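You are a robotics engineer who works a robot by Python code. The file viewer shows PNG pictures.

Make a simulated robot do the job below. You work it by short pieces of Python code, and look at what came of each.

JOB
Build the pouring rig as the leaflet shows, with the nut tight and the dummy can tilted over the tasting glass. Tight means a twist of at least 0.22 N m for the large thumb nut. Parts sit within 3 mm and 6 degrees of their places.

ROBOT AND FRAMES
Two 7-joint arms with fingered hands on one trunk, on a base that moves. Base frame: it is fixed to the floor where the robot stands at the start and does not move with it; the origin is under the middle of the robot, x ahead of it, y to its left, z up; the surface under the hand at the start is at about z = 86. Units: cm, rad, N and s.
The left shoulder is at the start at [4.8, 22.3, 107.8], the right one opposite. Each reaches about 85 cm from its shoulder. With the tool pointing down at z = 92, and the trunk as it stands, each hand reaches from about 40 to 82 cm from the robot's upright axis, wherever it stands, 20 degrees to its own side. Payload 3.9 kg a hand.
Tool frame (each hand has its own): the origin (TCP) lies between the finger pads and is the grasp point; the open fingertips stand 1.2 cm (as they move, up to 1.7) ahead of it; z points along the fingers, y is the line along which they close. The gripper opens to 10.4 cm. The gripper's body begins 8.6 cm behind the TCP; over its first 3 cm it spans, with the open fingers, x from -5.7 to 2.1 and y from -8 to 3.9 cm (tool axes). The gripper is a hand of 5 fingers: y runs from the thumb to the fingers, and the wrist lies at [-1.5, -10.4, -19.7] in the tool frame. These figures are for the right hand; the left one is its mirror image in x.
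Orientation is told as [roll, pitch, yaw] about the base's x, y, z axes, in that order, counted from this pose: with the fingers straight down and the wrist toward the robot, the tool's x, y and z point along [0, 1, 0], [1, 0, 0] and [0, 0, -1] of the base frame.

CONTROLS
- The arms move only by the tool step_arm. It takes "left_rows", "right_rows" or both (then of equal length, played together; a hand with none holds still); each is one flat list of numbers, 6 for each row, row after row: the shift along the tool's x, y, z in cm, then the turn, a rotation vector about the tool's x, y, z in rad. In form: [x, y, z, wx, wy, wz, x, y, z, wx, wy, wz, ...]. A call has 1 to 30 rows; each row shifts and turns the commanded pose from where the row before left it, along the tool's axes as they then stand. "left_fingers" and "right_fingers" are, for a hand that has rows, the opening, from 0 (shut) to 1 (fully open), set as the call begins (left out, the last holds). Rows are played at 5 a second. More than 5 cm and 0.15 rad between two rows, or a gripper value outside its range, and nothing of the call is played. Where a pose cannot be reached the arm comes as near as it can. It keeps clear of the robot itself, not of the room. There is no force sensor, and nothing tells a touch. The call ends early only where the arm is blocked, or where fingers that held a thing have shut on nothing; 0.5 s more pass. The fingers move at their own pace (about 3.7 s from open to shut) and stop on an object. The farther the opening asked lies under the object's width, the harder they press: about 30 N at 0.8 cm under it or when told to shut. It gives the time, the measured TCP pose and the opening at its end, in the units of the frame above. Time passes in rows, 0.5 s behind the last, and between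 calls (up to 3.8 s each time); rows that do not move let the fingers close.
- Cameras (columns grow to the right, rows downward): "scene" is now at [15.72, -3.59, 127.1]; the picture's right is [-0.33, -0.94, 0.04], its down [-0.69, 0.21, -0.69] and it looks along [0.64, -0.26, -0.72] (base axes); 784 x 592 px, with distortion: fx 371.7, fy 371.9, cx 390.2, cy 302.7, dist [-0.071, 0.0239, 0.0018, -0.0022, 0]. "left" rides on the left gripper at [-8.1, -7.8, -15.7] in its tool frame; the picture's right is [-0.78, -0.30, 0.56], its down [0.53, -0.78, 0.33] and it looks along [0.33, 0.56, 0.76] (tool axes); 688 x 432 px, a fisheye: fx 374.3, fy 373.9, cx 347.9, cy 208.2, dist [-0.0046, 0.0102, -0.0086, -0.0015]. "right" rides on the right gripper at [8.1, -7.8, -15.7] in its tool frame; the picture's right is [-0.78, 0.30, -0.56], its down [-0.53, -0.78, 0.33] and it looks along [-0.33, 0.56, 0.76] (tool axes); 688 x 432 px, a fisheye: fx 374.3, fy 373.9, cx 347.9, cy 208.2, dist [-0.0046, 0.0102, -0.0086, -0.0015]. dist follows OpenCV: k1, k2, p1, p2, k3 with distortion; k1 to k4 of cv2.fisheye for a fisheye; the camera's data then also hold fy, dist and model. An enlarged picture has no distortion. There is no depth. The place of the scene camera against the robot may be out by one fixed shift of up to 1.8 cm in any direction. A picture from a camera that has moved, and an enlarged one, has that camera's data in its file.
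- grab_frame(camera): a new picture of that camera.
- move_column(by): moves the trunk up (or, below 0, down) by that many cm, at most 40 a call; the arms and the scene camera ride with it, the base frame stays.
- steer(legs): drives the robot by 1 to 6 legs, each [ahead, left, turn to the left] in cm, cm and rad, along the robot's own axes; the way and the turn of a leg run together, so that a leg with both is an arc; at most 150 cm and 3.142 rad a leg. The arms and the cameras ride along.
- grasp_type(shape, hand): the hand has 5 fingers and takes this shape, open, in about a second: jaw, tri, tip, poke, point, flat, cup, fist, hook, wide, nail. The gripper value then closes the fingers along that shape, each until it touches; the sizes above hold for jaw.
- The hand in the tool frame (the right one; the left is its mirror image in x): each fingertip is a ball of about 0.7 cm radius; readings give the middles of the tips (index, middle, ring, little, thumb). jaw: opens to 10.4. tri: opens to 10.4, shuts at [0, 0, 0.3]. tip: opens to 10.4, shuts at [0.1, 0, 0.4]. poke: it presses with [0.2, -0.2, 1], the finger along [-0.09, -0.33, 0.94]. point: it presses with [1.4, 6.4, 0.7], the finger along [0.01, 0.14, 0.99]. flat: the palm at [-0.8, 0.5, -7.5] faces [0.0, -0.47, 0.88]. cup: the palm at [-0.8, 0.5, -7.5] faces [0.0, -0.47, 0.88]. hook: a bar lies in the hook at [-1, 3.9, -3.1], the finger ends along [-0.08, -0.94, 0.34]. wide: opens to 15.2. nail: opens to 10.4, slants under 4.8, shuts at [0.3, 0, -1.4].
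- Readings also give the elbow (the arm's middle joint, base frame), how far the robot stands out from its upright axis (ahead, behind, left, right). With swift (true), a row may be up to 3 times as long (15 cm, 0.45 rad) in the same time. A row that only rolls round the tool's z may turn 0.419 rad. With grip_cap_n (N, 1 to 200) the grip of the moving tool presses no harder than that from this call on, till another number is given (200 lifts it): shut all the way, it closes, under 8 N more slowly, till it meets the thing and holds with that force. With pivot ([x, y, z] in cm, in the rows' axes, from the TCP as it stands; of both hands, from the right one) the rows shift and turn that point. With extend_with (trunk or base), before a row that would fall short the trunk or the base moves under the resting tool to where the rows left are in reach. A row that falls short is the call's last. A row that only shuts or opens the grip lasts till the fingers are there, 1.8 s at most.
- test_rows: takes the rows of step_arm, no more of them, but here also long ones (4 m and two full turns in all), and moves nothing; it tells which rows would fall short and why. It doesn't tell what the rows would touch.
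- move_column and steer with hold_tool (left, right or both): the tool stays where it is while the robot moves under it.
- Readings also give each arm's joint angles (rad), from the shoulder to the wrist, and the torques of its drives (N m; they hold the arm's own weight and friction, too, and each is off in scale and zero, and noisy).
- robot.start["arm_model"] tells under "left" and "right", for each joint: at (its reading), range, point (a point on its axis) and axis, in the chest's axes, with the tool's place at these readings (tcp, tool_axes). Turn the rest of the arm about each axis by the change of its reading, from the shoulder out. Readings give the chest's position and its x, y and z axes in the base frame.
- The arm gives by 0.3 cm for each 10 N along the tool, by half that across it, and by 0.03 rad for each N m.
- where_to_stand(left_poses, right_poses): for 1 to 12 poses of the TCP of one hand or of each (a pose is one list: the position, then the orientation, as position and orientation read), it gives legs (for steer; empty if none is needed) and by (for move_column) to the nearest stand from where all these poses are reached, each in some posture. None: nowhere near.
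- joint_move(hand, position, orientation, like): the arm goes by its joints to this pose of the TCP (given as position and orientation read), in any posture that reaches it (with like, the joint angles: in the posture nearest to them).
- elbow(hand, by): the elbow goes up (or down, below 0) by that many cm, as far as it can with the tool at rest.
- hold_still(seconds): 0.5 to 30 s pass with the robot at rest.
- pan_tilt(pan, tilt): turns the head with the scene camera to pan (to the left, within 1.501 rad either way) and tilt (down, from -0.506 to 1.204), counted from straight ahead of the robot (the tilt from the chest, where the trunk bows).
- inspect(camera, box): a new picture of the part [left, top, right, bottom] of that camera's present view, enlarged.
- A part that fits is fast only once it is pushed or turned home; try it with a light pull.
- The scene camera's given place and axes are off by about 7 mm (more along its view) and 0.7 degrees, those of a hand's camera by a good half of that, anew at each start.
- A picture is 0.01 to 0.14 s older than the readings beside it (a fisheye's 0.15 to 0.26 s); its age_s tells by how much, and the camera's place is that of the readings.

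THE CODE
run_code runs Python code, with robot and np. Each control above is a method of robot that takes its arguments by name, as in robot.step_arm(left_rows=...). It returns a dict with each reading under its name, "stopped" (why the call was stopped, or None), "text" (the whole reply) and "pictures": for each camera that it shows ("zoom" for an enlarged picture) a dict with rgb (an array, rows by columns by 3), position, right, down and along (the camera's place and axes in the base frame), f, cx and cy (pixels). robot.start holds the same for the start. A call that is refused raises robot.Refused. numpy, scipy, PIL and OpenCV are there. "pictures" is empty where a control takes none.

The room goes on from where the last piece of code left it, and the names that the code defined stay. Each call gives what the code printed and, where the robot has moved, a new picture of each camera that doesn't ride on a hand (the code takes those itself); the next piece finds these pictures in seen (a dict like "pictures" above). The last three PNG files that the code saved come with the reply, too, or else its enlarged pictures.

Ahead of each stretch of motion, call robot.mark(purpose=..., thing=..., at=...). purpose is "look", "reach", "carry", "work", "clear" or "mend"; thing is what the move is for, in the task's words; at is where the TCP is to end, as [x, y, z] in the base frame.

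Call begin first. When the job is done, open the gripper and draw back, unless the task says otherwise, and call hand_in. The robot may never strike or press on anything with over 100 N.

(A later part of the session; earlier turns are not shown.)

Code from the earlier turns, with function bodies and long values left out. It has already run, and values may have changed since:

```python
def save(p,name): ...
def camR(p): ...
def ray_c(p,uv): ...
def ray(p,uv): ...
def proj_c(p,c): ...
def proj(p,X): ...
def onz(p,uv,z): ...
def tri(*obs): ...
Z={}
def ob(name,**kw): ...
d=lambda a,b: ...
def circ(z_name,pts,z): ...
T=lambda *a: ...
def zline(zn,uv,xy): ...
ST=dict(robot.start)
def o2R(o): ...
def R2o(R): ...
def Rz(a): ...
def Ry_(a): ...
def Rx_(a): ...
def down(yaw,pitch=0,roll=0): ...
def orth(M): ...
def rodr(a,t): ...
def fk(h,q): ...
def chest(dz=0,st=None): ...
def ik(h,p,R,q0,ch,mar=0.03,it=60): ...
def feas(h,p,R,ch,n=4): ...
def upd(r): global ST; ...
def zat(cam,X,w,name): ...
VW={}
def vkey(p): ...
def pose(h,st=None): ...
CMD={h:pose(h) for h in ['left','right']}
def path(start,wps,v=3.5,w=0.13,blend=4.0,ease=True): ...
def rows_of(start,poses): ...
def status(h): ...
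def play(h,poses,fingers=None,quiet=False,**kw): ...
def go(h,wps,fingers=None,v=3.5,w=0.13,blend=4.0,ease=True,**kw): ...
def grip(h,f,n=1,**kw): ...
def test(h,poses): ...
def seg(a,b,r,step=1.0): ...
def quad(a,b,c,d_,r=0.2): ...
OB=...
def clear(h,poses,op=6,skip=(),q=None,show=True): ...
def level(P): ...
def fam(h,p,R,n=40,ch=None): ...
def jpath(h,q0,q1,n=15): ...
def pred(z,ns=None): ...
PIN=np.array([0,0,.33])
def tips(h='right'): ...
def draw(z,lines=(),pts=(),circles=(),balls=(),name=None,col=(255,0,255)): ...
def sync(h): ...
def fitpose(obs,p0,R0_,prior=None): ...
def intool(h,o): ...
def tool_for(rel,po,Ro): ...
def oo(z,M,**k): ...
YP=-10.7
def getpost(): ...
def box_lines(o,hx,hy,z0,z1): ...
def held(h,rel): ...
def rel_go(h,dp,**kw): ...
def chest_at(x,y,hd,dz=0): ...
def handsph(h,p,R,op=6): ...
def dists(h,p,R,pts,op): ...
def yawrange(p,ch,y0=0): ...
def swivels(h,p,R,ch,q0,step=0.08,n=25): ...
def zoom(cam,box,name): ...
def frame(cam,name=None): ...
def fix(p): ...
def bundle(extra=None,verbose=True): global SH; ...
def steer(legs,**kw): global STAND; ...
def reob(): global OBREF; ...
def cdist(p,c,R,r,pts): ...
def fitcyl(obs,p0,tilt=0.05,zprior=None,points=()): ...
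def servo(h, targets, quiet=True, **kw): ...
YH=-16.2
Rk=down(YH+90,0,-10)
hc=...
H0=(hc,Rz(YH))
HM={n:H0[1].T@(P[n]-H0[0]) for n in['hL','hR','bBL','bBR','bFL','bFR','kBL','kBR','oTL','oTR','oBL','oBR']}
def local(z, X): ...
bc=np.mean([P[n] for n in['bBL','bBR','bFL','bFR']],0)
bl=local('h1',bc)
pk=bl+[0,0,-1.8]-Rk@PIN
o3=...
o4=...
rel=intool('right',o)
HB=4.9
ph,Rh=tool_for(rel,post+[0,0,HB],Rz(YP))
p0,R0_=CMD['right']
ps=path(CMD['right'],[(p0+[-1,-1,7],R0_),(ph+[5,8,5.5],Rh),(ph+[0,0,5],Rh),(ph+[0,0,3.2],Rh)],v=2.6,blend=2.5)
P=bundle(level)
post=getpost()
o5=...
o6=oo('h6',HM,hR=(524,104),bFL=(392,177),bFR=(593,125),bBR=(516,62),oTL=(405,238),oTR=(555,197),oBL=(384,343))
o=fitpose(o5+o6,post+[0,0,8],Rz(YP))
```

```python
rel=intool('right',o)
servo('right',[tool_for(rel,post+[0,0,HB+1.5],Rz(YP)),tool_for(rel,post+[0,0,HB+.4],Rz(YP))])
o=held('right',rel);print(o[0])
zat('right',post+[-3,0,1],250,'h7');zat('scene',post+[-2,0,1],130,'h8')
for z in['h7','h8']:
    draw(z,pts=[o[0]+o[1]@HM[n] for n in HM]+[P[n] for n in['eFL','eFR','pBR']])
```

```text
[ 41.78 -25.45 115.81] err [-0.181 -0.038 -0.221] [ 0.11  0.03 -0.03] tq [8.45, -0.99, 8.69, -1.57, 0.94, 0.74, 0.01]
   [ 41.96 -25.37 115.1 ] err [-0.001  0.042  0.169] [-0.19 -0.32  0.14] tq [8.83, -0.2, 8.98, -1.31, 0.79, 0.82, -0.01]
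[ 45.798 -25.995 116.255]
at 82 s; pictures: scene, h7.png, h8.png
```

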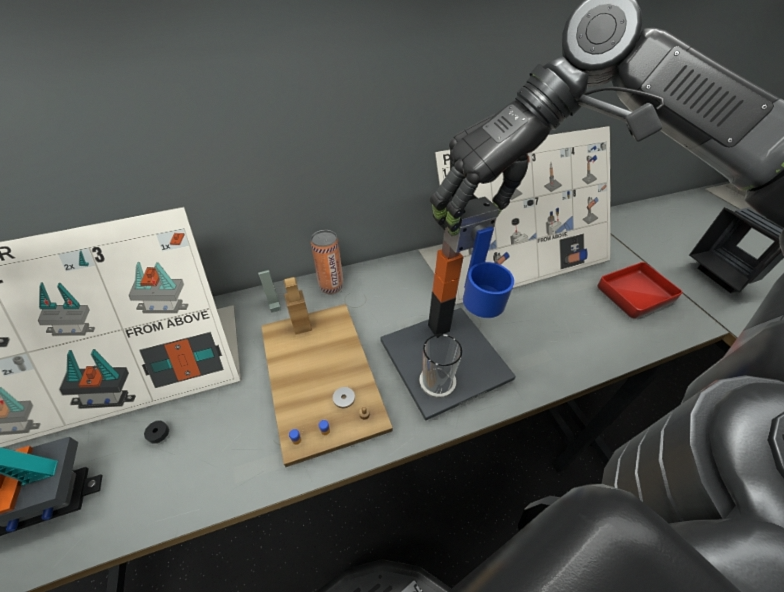

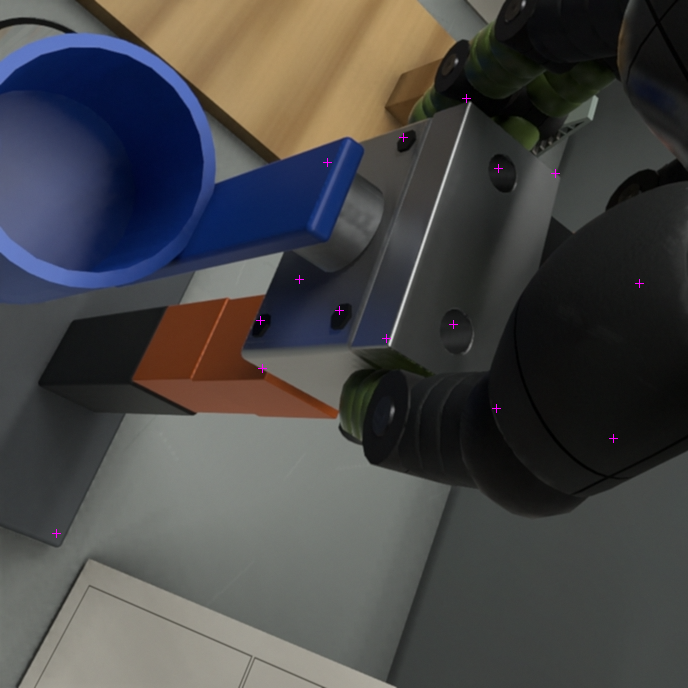

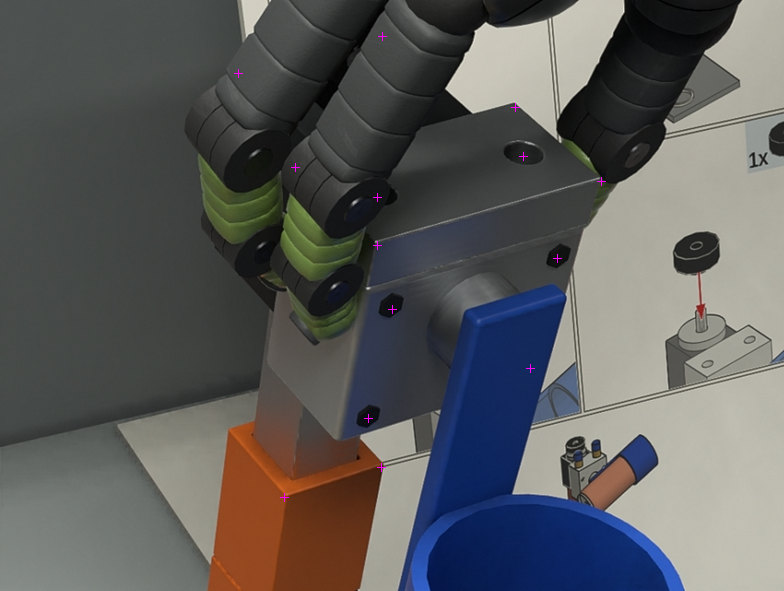

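```python
sync('right');p0,R0_=CMD['right']
play('right',[(p0+[-0.02,-0.06,-z],R0_) for z in[.3,.65,1.0,1.4,1.8]])
if abs(pose('right')[0][2]-CMD['right'][0][2])<0.3 and ST['right_joint torques'][2]>6.3:
    play('right',[(p0+[-0.02,-0.06,-z],R0_) for z in[2.4,3.2,4,4.7,5.2,5.5,5.6]])
o=held('right',rel);print(o[0])
zat('right',post+[-3,0,-2],250,'h7');zat('scene',post+[-2,0,-2],130,'h8')
for z in['h7','h8']:
    draw(z,pts=[o[0]+o[1]@HM[n] for n in HM]+[P[n] for n in['eFL','eFR','pBR']])
```

```text
right t 83.5 p [ 42.   -25.45 113.26] o [-10.3  -0.1  79.1] err [ 0.06 -0.02 -0.04] [-0.1   0.08 -0.06] grip 4.51 
   q [1.597, 1.595, -1.319, 1.848, 2.157, -1.396, -1.161] tq [8.17, -0.79, 8.88, -1.91, 0.64, 1.12, -0.09] elbow [8.98, -40.6, 125.24]
right t 85.3 p [ 42.04 -25.22 109.73] o [-10.3  -0.2  79. ] err [0.1  0.21 0.23] [ 0.01  0.06 -0.17] grip 4.5 
   q [1.527, 1.621, -1.372, 1.878, 2.145, -1.293, -1.222] tq [6.28, -0.69, 7.64, -0.98, 0.83, 0.65, -0.1] elbow [8.51, -40.47, 124.94]
[ 45.877 -25.857 110.881]
at 85 s; pictures: scene, h7.png, h8.png
```

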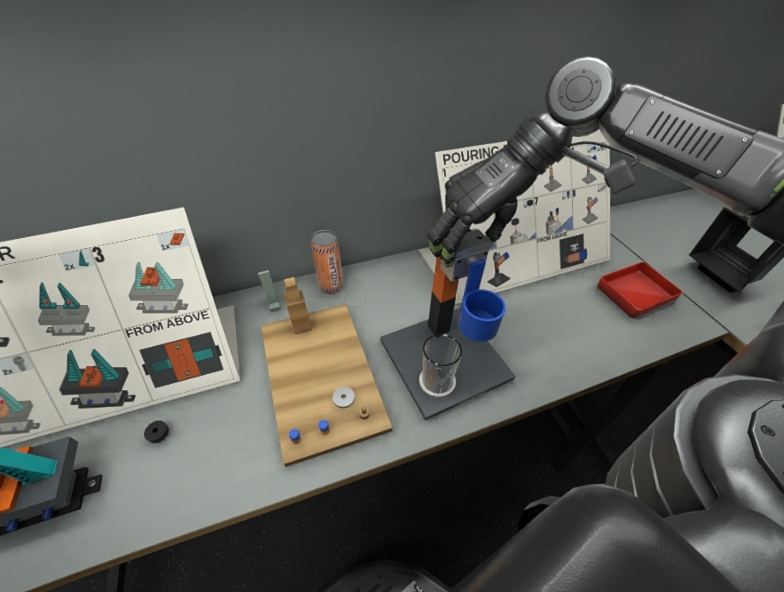

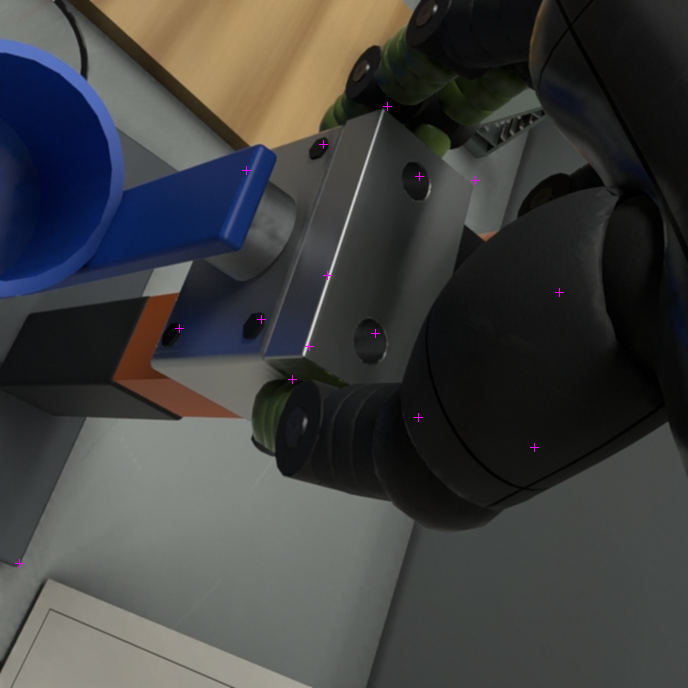

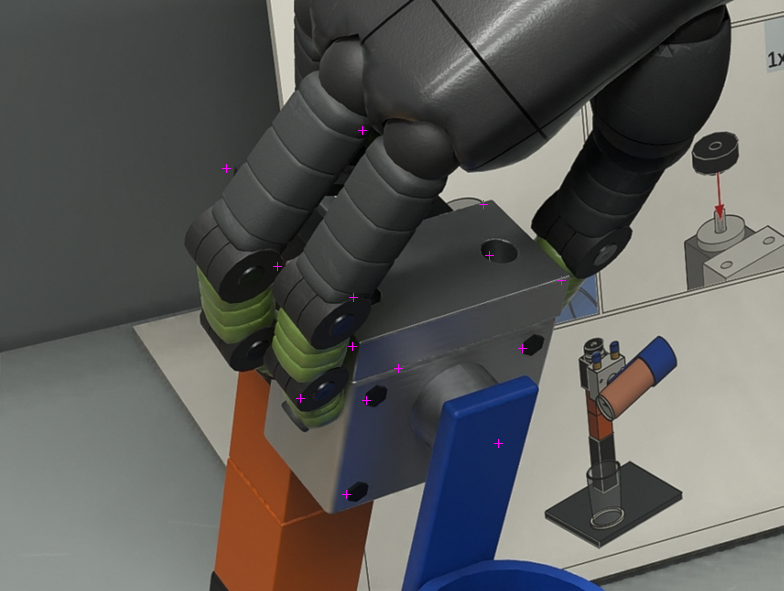

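```python
W=lambda x,y,z: post+Rz(YP)@np.array([x,y,z])
OB['head']=np.vstack([seg(W(x,y,-4.4),W(x,y,-.6),.9) for x,y in[(-4.6,2.2),(-4.6,0),(-4.6,-2.2),(-2.7,2.2),(-2.7,-2.2),(1.3,1.3),(1.3,-1.3),(-.5,1.3),(-.5,-1.3)]]+[seg(W(-6.8,0,-2.3),W(-6.8,0,-10),1.3),seg(W(-9.8,0,-8.6),W(-9.8,0,-9.8),3.5)])
OB['holder']=seg((61.3,-5,87),(61.3,-5,98),2)
robot.mark(purpose='clear',thing='head with the blue cradle',at=[42,-25.3,116])
grip('right',0.70,1)
wc=P['wash'].copy();zb=P['wFL'][2];print(wc,zb)
Rw=down(62);pw=np.r_[wc[:2],zb+.38+.6]
sync('right');p0,R0_=CMD['right']
ps=path(CMD['right'],[(p0+[0,0,6.5],R0_),((43,-6,114),Rw),(pw+[0,0,9],Rw),(pw+[0,0,3],Rw)],blend=3)
clear('right',ps+[(pw,Rw)],op=7.4);test('right',ps+[(pw,Rw)])
```

```text
right t 86.9 p [ 42.02 -25.35 109.5 ] o [-10.4  -0.1  79.1] err [0.08 0.08 0.  ] [-0.12 -0.03 -0.06] grip 7.34 
   q [1.524, 1.621, -1.374, 1.876, 2.143, -1.29, -1.227] tq [6.76, 0.97, 7.71, -1.22, 0.59, 0.4, 0.04] elbow [8.51, -40.47, 124.94]
[43.654 -3.81  87.976] 87.26470399217052
{('post', 'hand'): (0.8, 0), ('glass', 'hand'): (5.6, 17), ('head', 'hand'): (0.4, 0), ('table', 'hand'): (2.4, 17), ('post', 'arm'): (6.6, 17), ('head', 'arm'): (1.2, 17)} q [ 1.155  1.114 -1.638  2.036  1.296 -0.626 -0.164] elbow [ 22.636 -36.508 117.736]
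every row is in reach
right fingertips at the last pose, as now bent (base frame): [[45.1, 0.5, 87.7], [46.6, -0.3, 87.7], [45.7, -5.5, 93.8], [46.7, -6.1, 94.4], [41.6, -7.8, 87.8]]
at 87 s; pictures: scene
```

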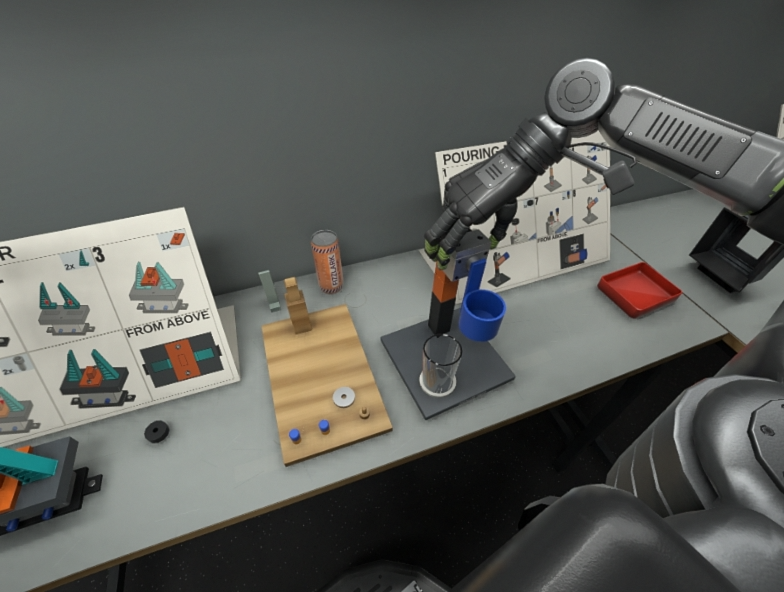

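```python
Rw=down(-22)
ps=path(CMD['right'],[(p0+[0,0,6.5],R0_),((43,-12,115),down(35)),(pw+[0,0,12],down(-15)),(pw+[0,0,3],Rw)],blend=3)
clear('right',ps+[(pw,Rw)],op=7.4);test('right',ps+[(pw,Rw)])
robot.mark(purpose='reach',thing='washer',at=[float(x) for x in pw])
play('right',ps[:4],quiet=True);play('right',ps[4:],fingers=0.48)
zat('right',wc+[0,0,1],170,'a1');pred('a1',['wash','peg','pin2']);zat('scene',wc+[0,0,1],100,'a2');zat('scene',post+[-2,0,-1],110,'a3');pred('a3',['stud2','tFL','tFR','tBL'])
tp=tips();draw('a2',balls=[(t,.7) for t in tp[[0,1,4]]],pts=[wc])
```

```text
{('post', 'hand'): (0.9, 0), ('head', 'hand'): (0.4, 0), ('table', 'hand'): (2.4, 20), ('head', 'arm'): (4.4, 20)} q [ 1.143  0.822 -1.735  2.245  0.421 -1.609  1.918] elbow [ 29.34  -30.659 114.231]
every row is in reach
right fingertips at the last pose, as now bent (base frame): [[48.1, -4.7, 87.7], [47.5, -6.3, 87.7], [42.2, -5.9, 93.8], [41.7, -7.0, 94.4], [39.5, -2.1, 87.8]]
right t 93.0 p [43.69 -3.82 90.99] o [ -0.1   0.3 -22. ] err [ 0.036 -0.01  -0.255] [ 0.05  0.29 -0.  ] grip 4.77 
   q [1.227, 0.831, -1.74, 2.304, 0.503, -1.649, 1.927] tq [12.72, 2.21, 6.13, 1.66, -0.63, -0.26, 0.02] elbow [29.99, -31.25, 116.31]
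a1 {'wash': (317, 330), 'peg': (440, 639), 'pin2': (7, 533)}
a3 {'stud2': (344, 121), 'tFL': (318, 242), 'tFR': (382, 223), 'tBL': (279, 201)}
at 93 s; pictures: scene, a1.png, a3.png, a2.png
```

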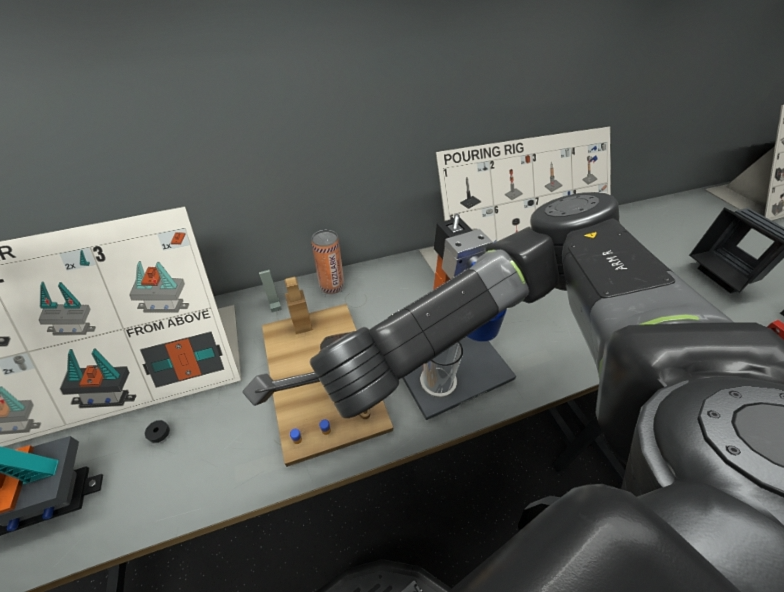

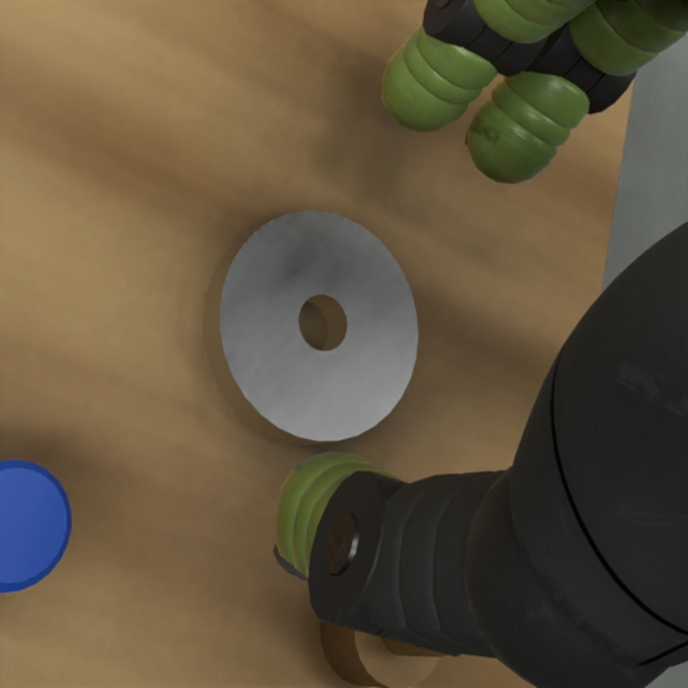

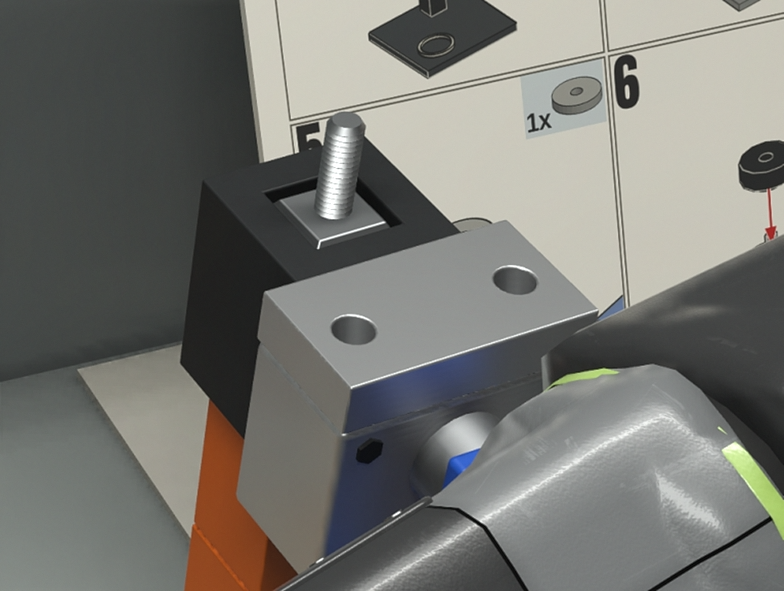

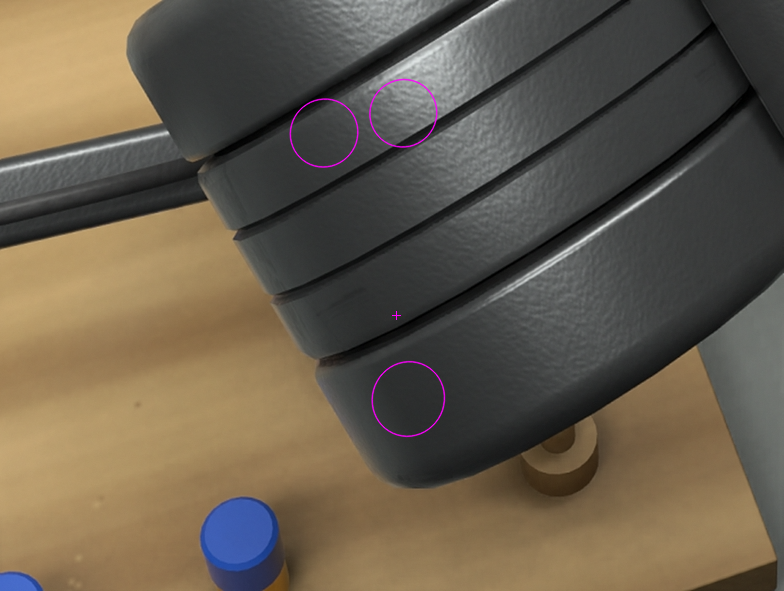

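```python
print(circ('s3',[(460,288),(480,248),(528,231),(570,244),(584,275),(563,314),(515,332),(475,318)],wc[2]),circ('l2',[(423,180),(445,148),(490,141),(565,165),(606,222),(585,257),(540,265),(465,238)],wc[2]))
WR=1.775
pts=[(220,310),(238,250),(275,219),(315,210),(370,231),(405,275),(418,335),(400,400),(330,441),(270,420),(232,368)]
print(circ('a1',pts,wc[2]),onz(fix(Z['a1']),(323,322.5),wc[2]))
o=fitcyl([('a1',0,WR,pts)],wc,tilt=.002,points=[('a1',0,(323,322.5))],zprior=(wc[2],.1))
pw=np.r_[o[0][:2],o[0][2]-.71+.38+.62];print(pw)
servo('right',[(pw+[0,0,.9],Rw),(pw,Rw)])
print(ST['right_fingertips'])
zat('right',wc,170,'a4');draw('a4',circles=[(o[0],WR,(0,0,1))])
```

```text
(array([43.653, -3.819]), np.float64(3.566), 0.012) (array([43.67 , -3.848]), np.float64(3.596), 0.015)
(array([43.798, -3.92 ]), np.float64(3.581), 0.012) [43.787 -3.909 87.976]
cyl [43.768 -3.843 88.108] tilt [-0.    0.02] rms px 0.74
[43.768 -3.843 88.398]
   [43.68 -3.96 89.37] err [-0.088 -0.117  0.072] [-0.29  0.05  0.11] tq [11.72, 2.35, 6.08, 1.68, -0.73, -0.22, -0.02]
   [43.89 -3.82 88.61] err [0.122 0.023 0.212] [-0.02 -0.36 -0.06] tq [10.14, 1.48, 5.3, 1.0, -0.44, 0.11, 0.02]
[[0.82, 3.05, 0.39], [-0.87, 3.15, 0.4], [-2.54, -0.65, -5.52], [-3.67, -0.75, -6.25], [0.05, -3.4, 0.32]]
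at 94 s; pictures: scene, a4.png
```

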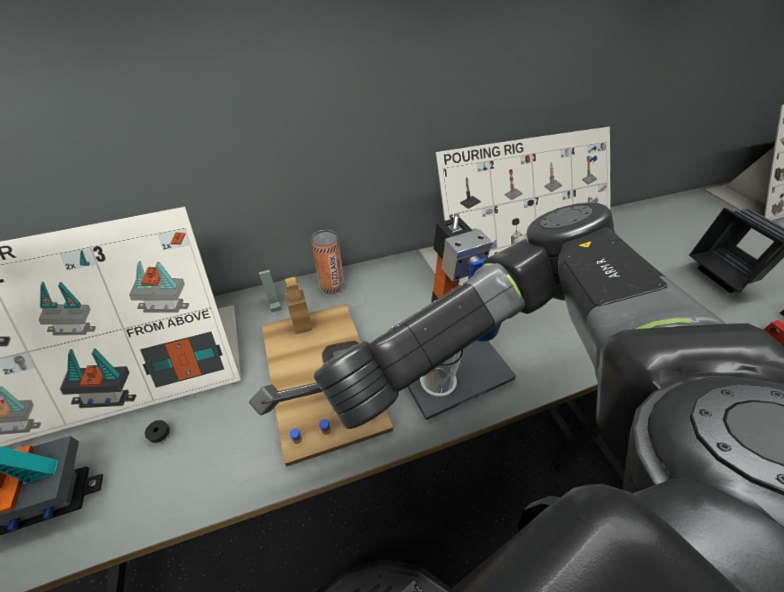

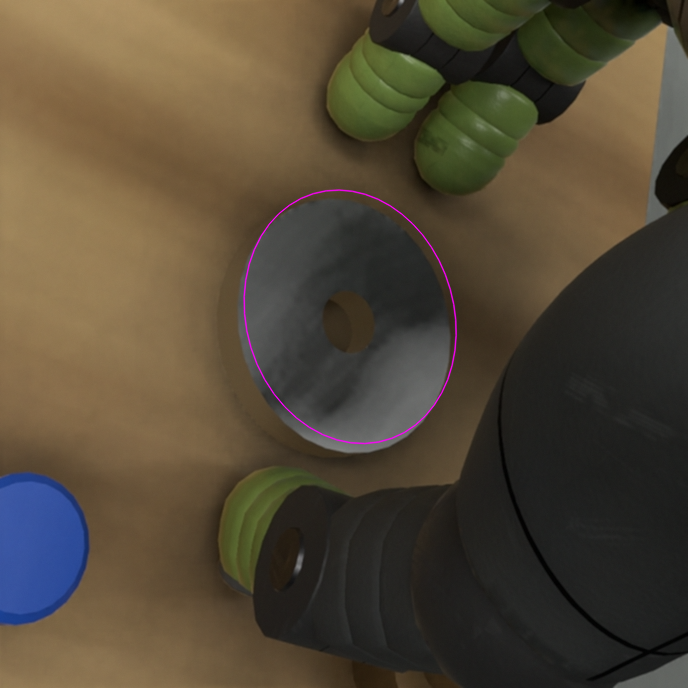

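```python
grip('right',0.0,3,grip_cap_n=8);print(ST['right_fingertips'])
robot.mark(purpose='carry',thing='washer',at=[45.8,-26,111.9])
sync('right');p0,R0_=CMD['right']
play('right',[(p0+[0,0,z],R0_) for z in[.4,1.1,1.9,2.7,3.5]]);print(ST['right_fingertips'])
zat('right',pose('right')[0],150,'a5')
```

```text
right t 96.8 p [43.81 -3.67 88.65] o [  0.3  -0.1 -21.9] err [0.042 0.173 0.252] [ 0.28 -0.23  0.11] grip 2.45 
   q [1.176, 0.82, -1.763, 2.257, 0.431, -1.606, 1.939] tq [10.66, 2.17, 4.95, 0.8, -0.43, -0.29, -0.03] elbow [29.9, -30.7, 115.14]
[[0.88, 1.25, 0.48], [-0.78, 1.54, 0.42], [-2.51, -0.7, -6.11], [-3.58, -0.7, -6.67], [0.0, -2.62, 0.29]]
STOPPED t: 98.2
left_position: [65.34, 31.47, 117.15]
left_orientation: [0.002, 0.002, -0.005]
left_grip_width: 10.36
left_shape: jaw
left_fingertips: [[-0.54, 5.77, 0.3], [1.1, 5.89, 0.41], [2.83, 5.97, -0.01], [4.33, 5.72, -1.89], [0.08, -5.9, 0.15]]
left_joint angles: [1.426, 0.548, -0.932, 1.545, 0.908, -1.676, 0.74]
left_joint torques: [14.32, 0.71, 5.54, 0.83, -0.68, 0.91, -0.14]
left_elbow: [37.27, 52.03, 121.43]
right_position: [43.87, -3.81, 91.93]
right_orientation: [0.004, -0.002, -0.382]
right_grip_width: 0.83
right_shape: tri
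right_fingertips: [[0.93, 0.67, 0.4], [-0.77, 0.84, 0.42], [-2.48, -0.66, -5.58], [-3.62, -0.82, -6.22], [0.02, -1.51, 0.28]]
right_joint angles: [1.241, 0.834, -1.724, 2.316, 0.517, -1.66, 1.922]
right_joint torques: [12.67, 1.73, 6.39, 1.44, -0.59, -0.34, -0.02]
right_elbow: [29.92, -30.9, 116.83]
right joints allow a turn about the tool's z of: [1.047, -1.396]
trunk travel left (down, up): [-36.0, 3.1]
robot x, y, heading: [7.21, 14.14, -0.004]
stands out: [65.5, 32.6, 46.0, 52.0]
chest position: [4.65, 14.3, 124.59]
chest axes: [[1.0, -0.0051, -0.006], [0.0051, 1.0, 0.0002], [0.006, -0.0002, 1.0]]
head pan, tilt: [-0.62, 0.801]
stopped in row 5 (right hand): the held thing left the tool; the commanded pose is now the measured one
right t 98.2 p [43.87 -3.81 91.93] o [  0.2  -0.1 -21.9] err [ 0.06 -0.14 -0.22] [-0.11  0.04 -0.  ] grip 0.83 
   q [1.241, 0.834, -1.724, 2.316, 0.517, -1.66, 1.922] tq [12.67, 1.73, 6.39, 1.44, -0.59, -0.34, -0.02] elbow [29.92, -30.9, 116.83]
Traceback (most recent call last):
  File "code61", line 5, in <module>
    play('right',[(p0+[0,0,z],R0_) for z in[.4,1.1,1.9,2.7,3.5]]);print(ST['right_fingertips'])
    ~~~~^^^^^^^^^^^^^^^^^^^^^^^^^^^^^^^^^^^^^^^^^^^^^^^^^^^^^^^^^
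  File "code18", line 93, in play
    print('STOPPED',r['text']);status(h);CMD[h]=pose(h);raise RuntimeError('stopped')
                                                        ^^^^^^^^^^^^^^^^^^^^^^^^^^^^^
RuntimeError: stopped
at 98 s; pictures: scene
```

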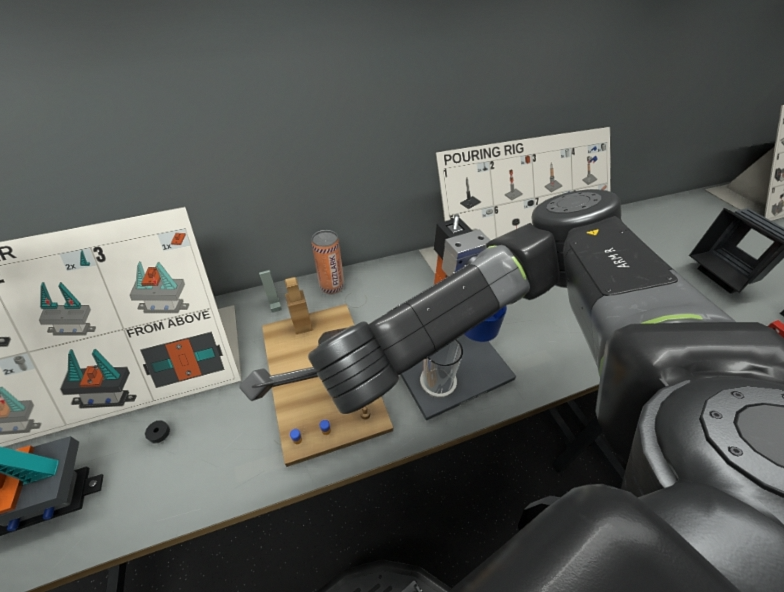

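```python
frame('right','R6');zat('right',wc,170,'a5');pred('a5',['wash','pin2'])
```

```text
a5 {'wash': (356, 312), 'pin2': (62, 505)}
at 98 s; pictures: R6.png, a5.png
```

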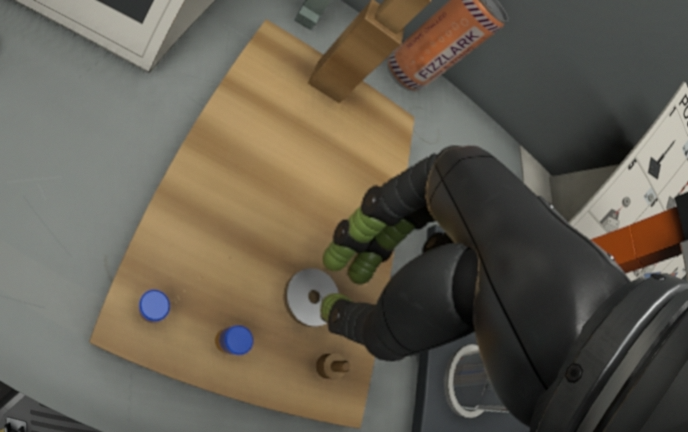

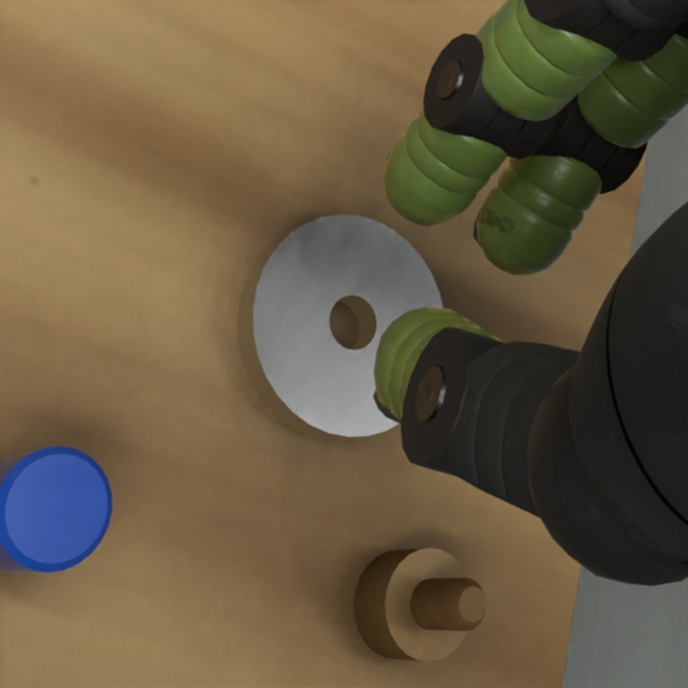

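```python
robot.mark(purpose='mend',thing='washer',at=[43.5,-3.9,87.5])
r=upd(robot.grasp_type(shape='nail',hand='right'));print(r['right_fingertips'],r['right_grip_width'])
sync('right');grip('right',4.5/10.4,1);print(ST['right_fingertips'])
zat('right',wc+[0,0,2],200,'a6');tp=tips();draw('a6',balls=[(t,.7) for t in tp[[0,1,4]]])
lf=frame('left','L1');print(proj(fix(lf),wc))
```

```text
[[0.21, 5.61, 0.36], [-0.92, -0.52, -4.58], [-2.48, -0.66, -5.58], [-3.62, -0.82, -6.22], [-0.02, -5.66, 0.24]] 9.76
right t 101.3 p [43.9  -3.82 91.92] o [  0.2  -0.1 -21.9] err [0. 0. 0.] [0. 0. 0.] grip 4.31 
   q [1.241, 0.834, -1.724, 2.316, 0.517, -1.66, 1.922] tq [12.16, 1.52, 6.14, 1.46, -0.66, -0.28, 0.02] elbow [30.4, -31.02, 116.7]
[[0.04, 2.96, -1.26], [-0.99, -0.39, -4.67], [-2.48, -0.66, -5.58], [-3.67, -0.79, -6.24], [0.05, -2.92, -1.5]]
[[789.287 304.459]]
at 101 s; pictures: scene, a6.png, L1.png
```

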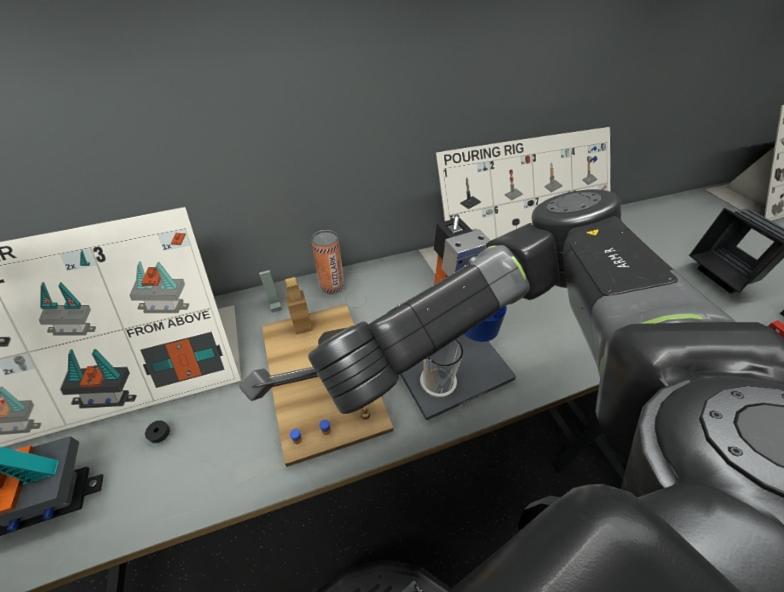

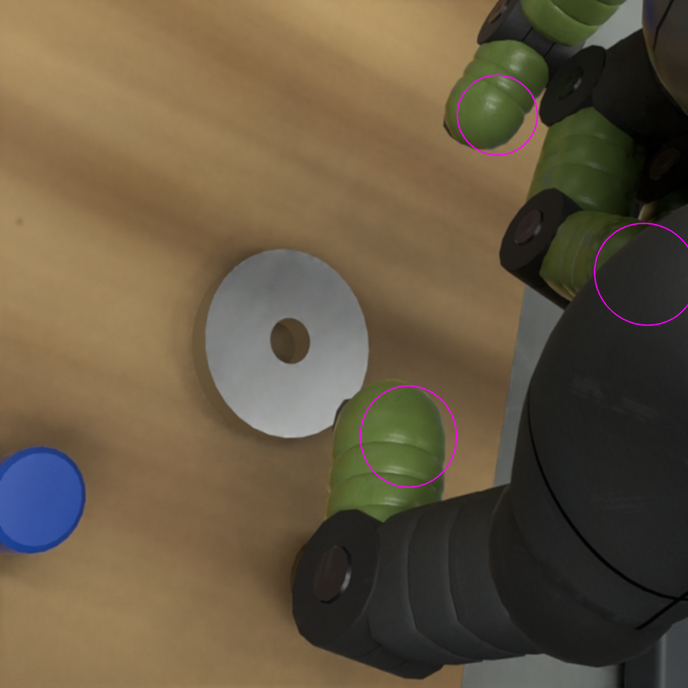

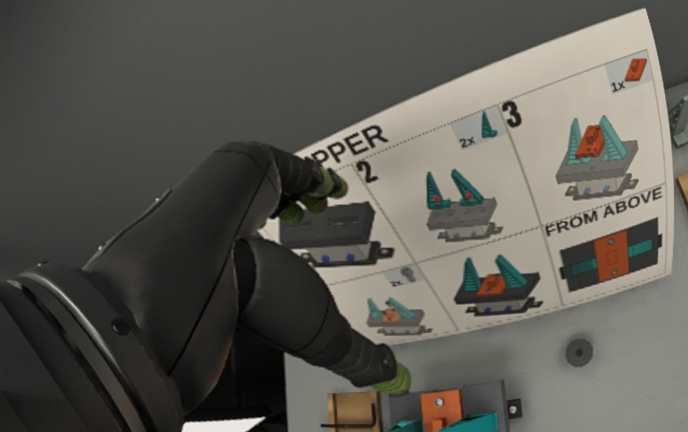

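```python
pts=[(205,340),(222,283),(255,256),(288,249),(335,273),(360,312),(369,355),(352,408),(292,438),(245,420),(214,378)]
o=fitcyl([('a6',0,1.785,pts)],wc,tilt=.002,points=[('a6',0,(290,340.5))],zprior=(wc[2]+.05,.08))
PN=np.array([0.08,0,-1.38])
pw=np.r_[o[0][:2],o[0][2]-.71+1.0]-Rw@PN;print(pw)
clear('right',[(pw,Rw)],op=4.5)
servo('right',[(pw+[0,0,1.0],Rw),(pw,Rw)],v=2)
print(ST['right_fingertips'])
zat('right',wc,170,'a4');draw('a4',circles=[(o[0],WR,(0,0,1))],lines=[tips()[[0,4]]])
```

```text
cyl [43.428 -3.676 87.977] tilt [0.02 0.04] rms px 1.01
[43.398 -3.751 86.887]
{('glass', 'hand'): (6.9, 0), ('table', 'hand'): (1.0, 0), ('head', 'arm'): (3.9, 0)} q [ 1.146  0.807 -1.796  2.23   0.39  -1.588  1.964] elbow [ 29.886 -30.384 114.216]
   [43.43 -3.61 87.97] err [0.032 0.141 0.083] [ 0.17 -0.19  0.11] tq [11.35, 1.51, 5.84, 2.03, -0.74, -0.39, 0.05]
   [43.34 -3.77 86.78] err [-0.058 -0.019 -0.107] [-0.32  0.13  0.06] tq [11.67, 1.58, 5.99, 1.95, -0.68, -0.35, 0.04]
[[0.04, 2.96, -1.26], [-0.99, -0.39, -4.67], [-2.45, -0.72, -5.53], [-3.67, -0.79, -6.24], [0.17, -2.99, -1.49]]
at 104 s; pictures: scene, a4.png
```

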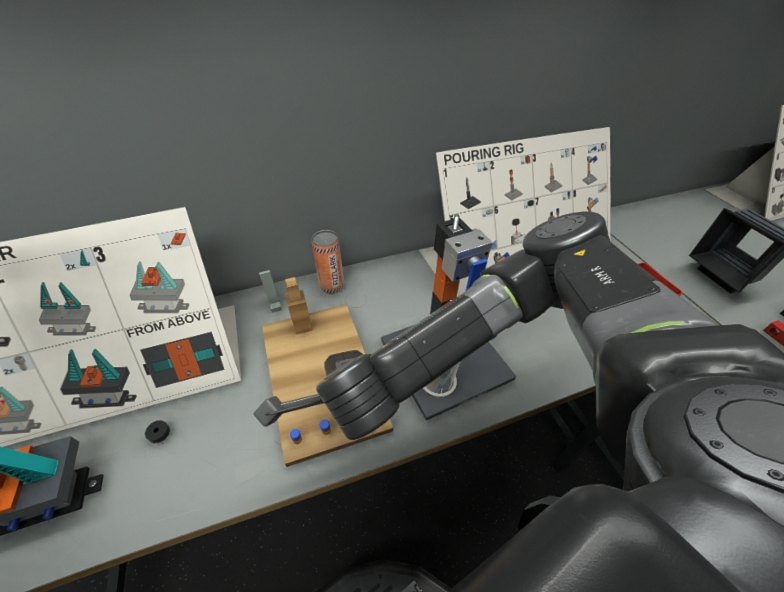

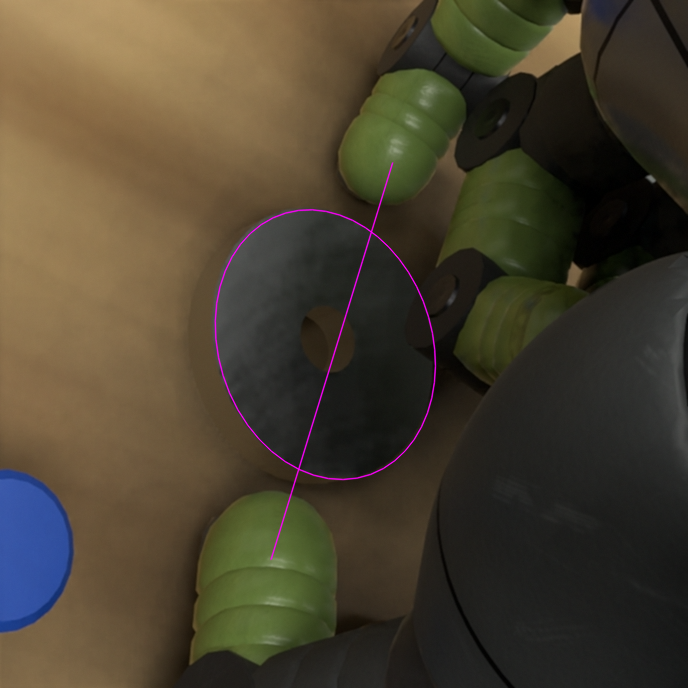

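```python
def jac(h):
    q=np.array(ST[h+'_joint angles']);x,R,pts,axs=fk(h,q);cR=chest()[1]
    return np.r_[cR@np.cross(axs,x-pts).T/100,cR@axs.T]
def dforce(h,t0,t1=None):
    J=jac(h)[:3];w=1/np.array([.4,.5,.3,.4,.12,.12,.05]);dt=np.array(ST[h+'_joint torques'] if t1 is None else t1)-t0
    return -np.linalg.lstsq(J.T*w[:,None],dt*w,rcond=None)[0]
t0=(np.array([11.35, 1.51, 5.84, 2.03, -0.74, -0.39, 0.05])+ST['right_joint torques'])/2
for i in range(4):
    rel_go('right',[0,0,-.22],quiet=True);F=dforce('right',t0);print(pose('right')[0],CMD['right'][0],F,ST['right_fingertips'][0],ST['right_fingertips'][4])
    if F[2]>2.5: break
grip('right',0.0,2,grip_cap_n=5);print(ST['right_fingertips'],dforce('right',t0))
zat('right',wc,170,'a4');draw('a4',circles=[(o[0],WR,(0,0,1))],lines=[tips()[[0,4]]])
```

```text
[43.42 -3.64 86.8 ] [43.398 -3.751 86.667] [ 0.934 -0.045  1.191] [0.13, 2.89, -1.4] [0.17, -2.99, -1.49]
[43.39 -3.63 86.77] [43.398 -3.751 86.447] [ 0.286 -0.24   5.993] [0.05, 3.02, -1.41] [0.17, -2.99, -1.49]
right t 106.6 p [43.41 -3.61 86.65] o [ -0.2  -0.1 -21.9] err [0.012 0.141 0.203] [-0.2  -0.04  0.06] grip 3.1 
   q [1.126, 0.808, -1.778, 2.229, 0.377, -1.597, 1.953] tq [9.77, 2.29, 4.68, 1.6, -0.26, -0.15, -0.03] elbow [29.37, -30.1, 114.01]
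[[0.19, 2.18, -1.37], [-0.86, -0.42, -5.4], [-2.46, -0.67, -6.05], [-3.64, -0.8, -6.61], [0.25, -2.4, -1.49]] [ 0.137 -0.029  4.494]
at 107 s; pictures: scene, a4.png
```

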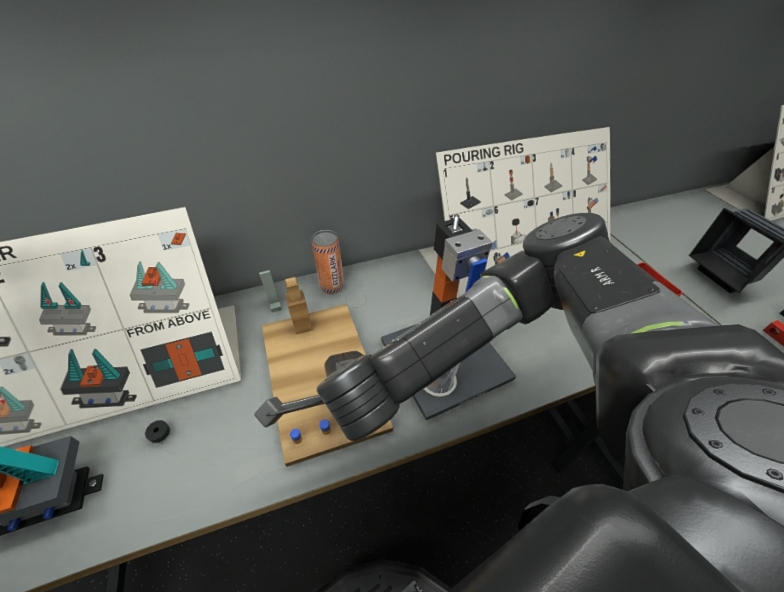

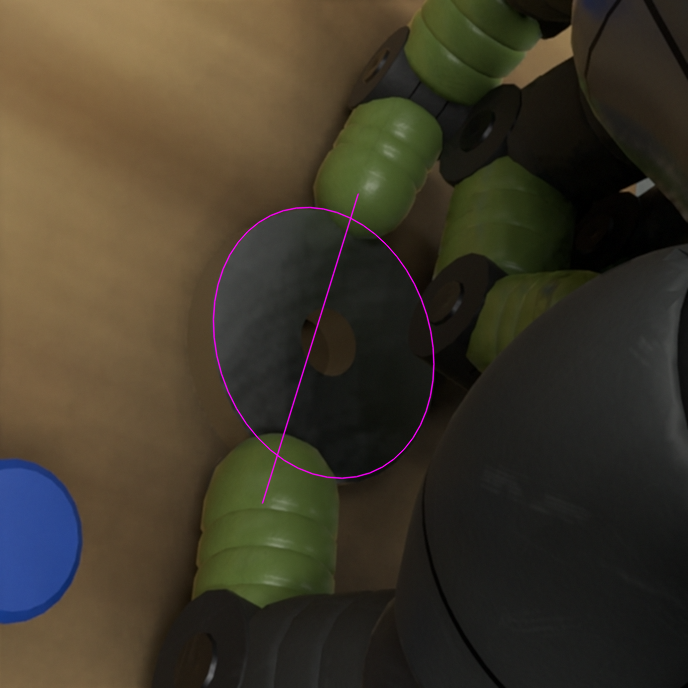

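```python
robot.mark(purpose='carry',thing='washer',at=[45.8,-26,110.3])
p0,R0_=CMD['right']
play('right',[(p0+[0,0,z],R0_) for z in[.5,1.2,2,2.8,3.6,4.4]]);print(ST['right_fingertips'])
zat('right',pose('right')[0]+[0,0,1.2],160,'a5')
```

```text
right t 108.3 p [43.4  -3.71 90.74] o [ -0.2   0.  -21.9] err [ 0.002  0.041 -0.107] [-0.16  0.06  0.11] grip 2.83 
   q [1.203, 0.829, -1.733, 2.309, 0.48, -1.662, 1.929] tq [12.61, 2.25, 6.4, 2.04, -0.64, -0.35, -0.01] elbow [30.33, -30.73, 115.94]
[[0.18, 2.06, -1.36], [-0.93, -0.28, -5.73], [-2.6, -0.55, -6.39], [-3.69, -0.61, -6.83], [0.18, -2.34, -1.45]]
at 108 s; pictures: scene, a5.png
```

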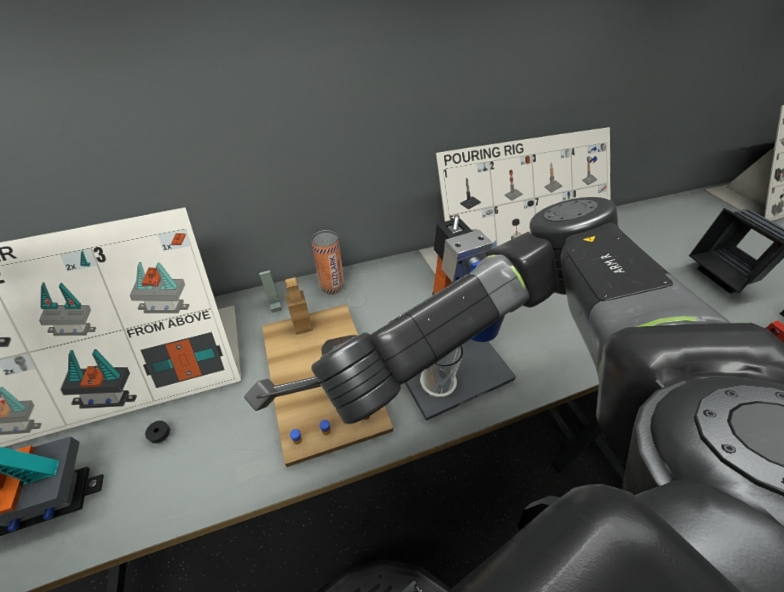

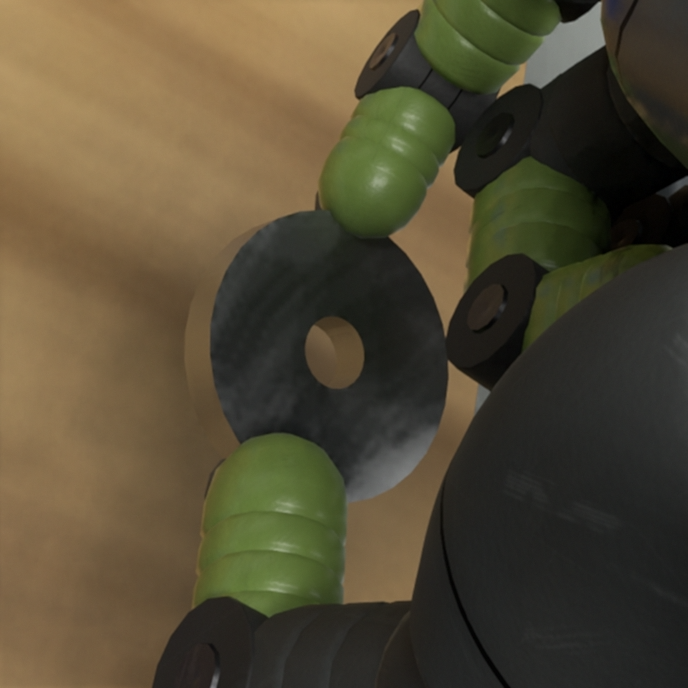

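```python
pts=[(211,345),(222,280),(255,234),(300,212),(395,240),(430,292),(447,365),(435,440),(400,482),(360,499),(238,440),(218,398)]
hp=[(305,348),(314,323),(331,316),(355,328),(364,357),(355,382),(338,389),(314,376)]
o=fitcyl([('a5',0,1.785,pts),('a5',0,.44,hp)],pose('right')[0]+[0,0,1.3],tilt=.2)
Rh0=pose('right')[1]
rel=intool('right',o);print(rel[0])
STUD=P['stud2'].copy()
ph,Rh=tool_for(rel,STUD+[0,0,.7],Rz(62));print(ph,np.degrees(R2o(Rh)))
sync('right');p0,R0_=CMD['right']
ps=path(CMD['right'],[(p0+[0,0,12],down(-10)),((44.5,-12,115.5),down(25)),(ph+[0,0,4],Rh),(ph+[0,0,1.6],Rh)],v=3,blend=2.5)
clear('right',ps,op=4);test('right',ps)
```

```text
cyl [43.104 -3.747 91.774] tilt [-1.07 -3.6 ] rms px 0.86
[-0.148 -0.261 -1.034]
[ 45.865 -25.801 112.627] [-0.52   3.736 40.102]
{('post', 'hand'): (1.6, 16), ('head', 'hand'): (2.0, 16), ('table', 'hand'): (6.1, 0), ('head', 'arm'): (5.6, 0)} q [ 1.669  1.512 -1.353  1.846  1.856 -1.32  -0.355] elbow [ 11.893 -40.544 125.551]
every row is in reach
right fingertips at the last pose, as now bent (base frame): [[47.3, -24.2, 115.6], [46.4, -26.4, 120.0], [47.3, -27.8, 120.8], [48.0, -28.7, 121.3], [43.9, -27.0, 116.0]]
at 108 s; pictures: scene
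```

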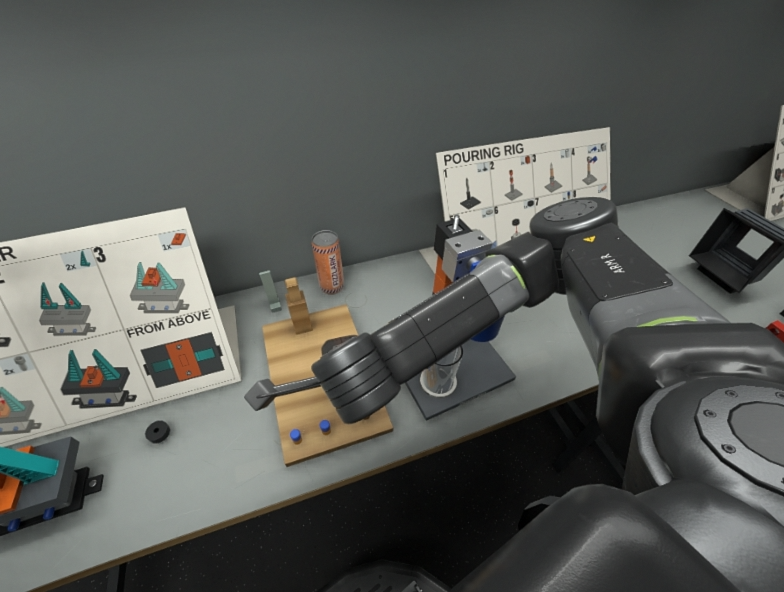

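```python
Rh=down(40,1.5)
ps=path(CMD['right'],[(p0+[0,0,12],down(-10)),((44.5,-12,115.5),down(25)),(ph+[0,0,4],Rh),(ph+[0,0,1.6],Rh)],v=3,blend=2.5)
play('right',ps);print(ST['right_fingertips'])
zat('right',STUD+[0,0,.5],190,'b1');pred('b1',['stud2','tFL','tFR','tBL']);zat('scene',STUD+[0,0,0],100,'b2');pred('b2',['stud2','tFL','tFR','tBL'])
```

```text
right t 112.7 p [ 45.88 -25.97 114.5 ] o [-0.1  1.7 39.6] err [ 0.015 -0.169  0.273] [-0.19  0.05 -0.41] grip 2.83 
   q [1.581, 1.532, -1.251, 1.852, 1.874, -1.304, -0.356] tq [8.52, -0.28, 8.08, -1.17, 0.19, 0.59, 0.05] elbow [11.3, -40.54, 125.45]
[[0.18, 2.06, -1.36], [-0.93, -0.28, -5.73], [-2.6, -0.55, -6.39], [-3.69, -0.61, -6.83], [0.18, -2.34, -1.45]]
b1 {'stud2': (332, 323), 'tFL': (222, 309), 'tFR': (242, 395), 'tBL': (294, 291)}
b2 {'stud2': (386, 297), 'tFL': (357, 430), 'tFR': (428, 409), 'tBL': (315, 385)}
at 113 s; pictures: scene, b1.png, b2.png
```

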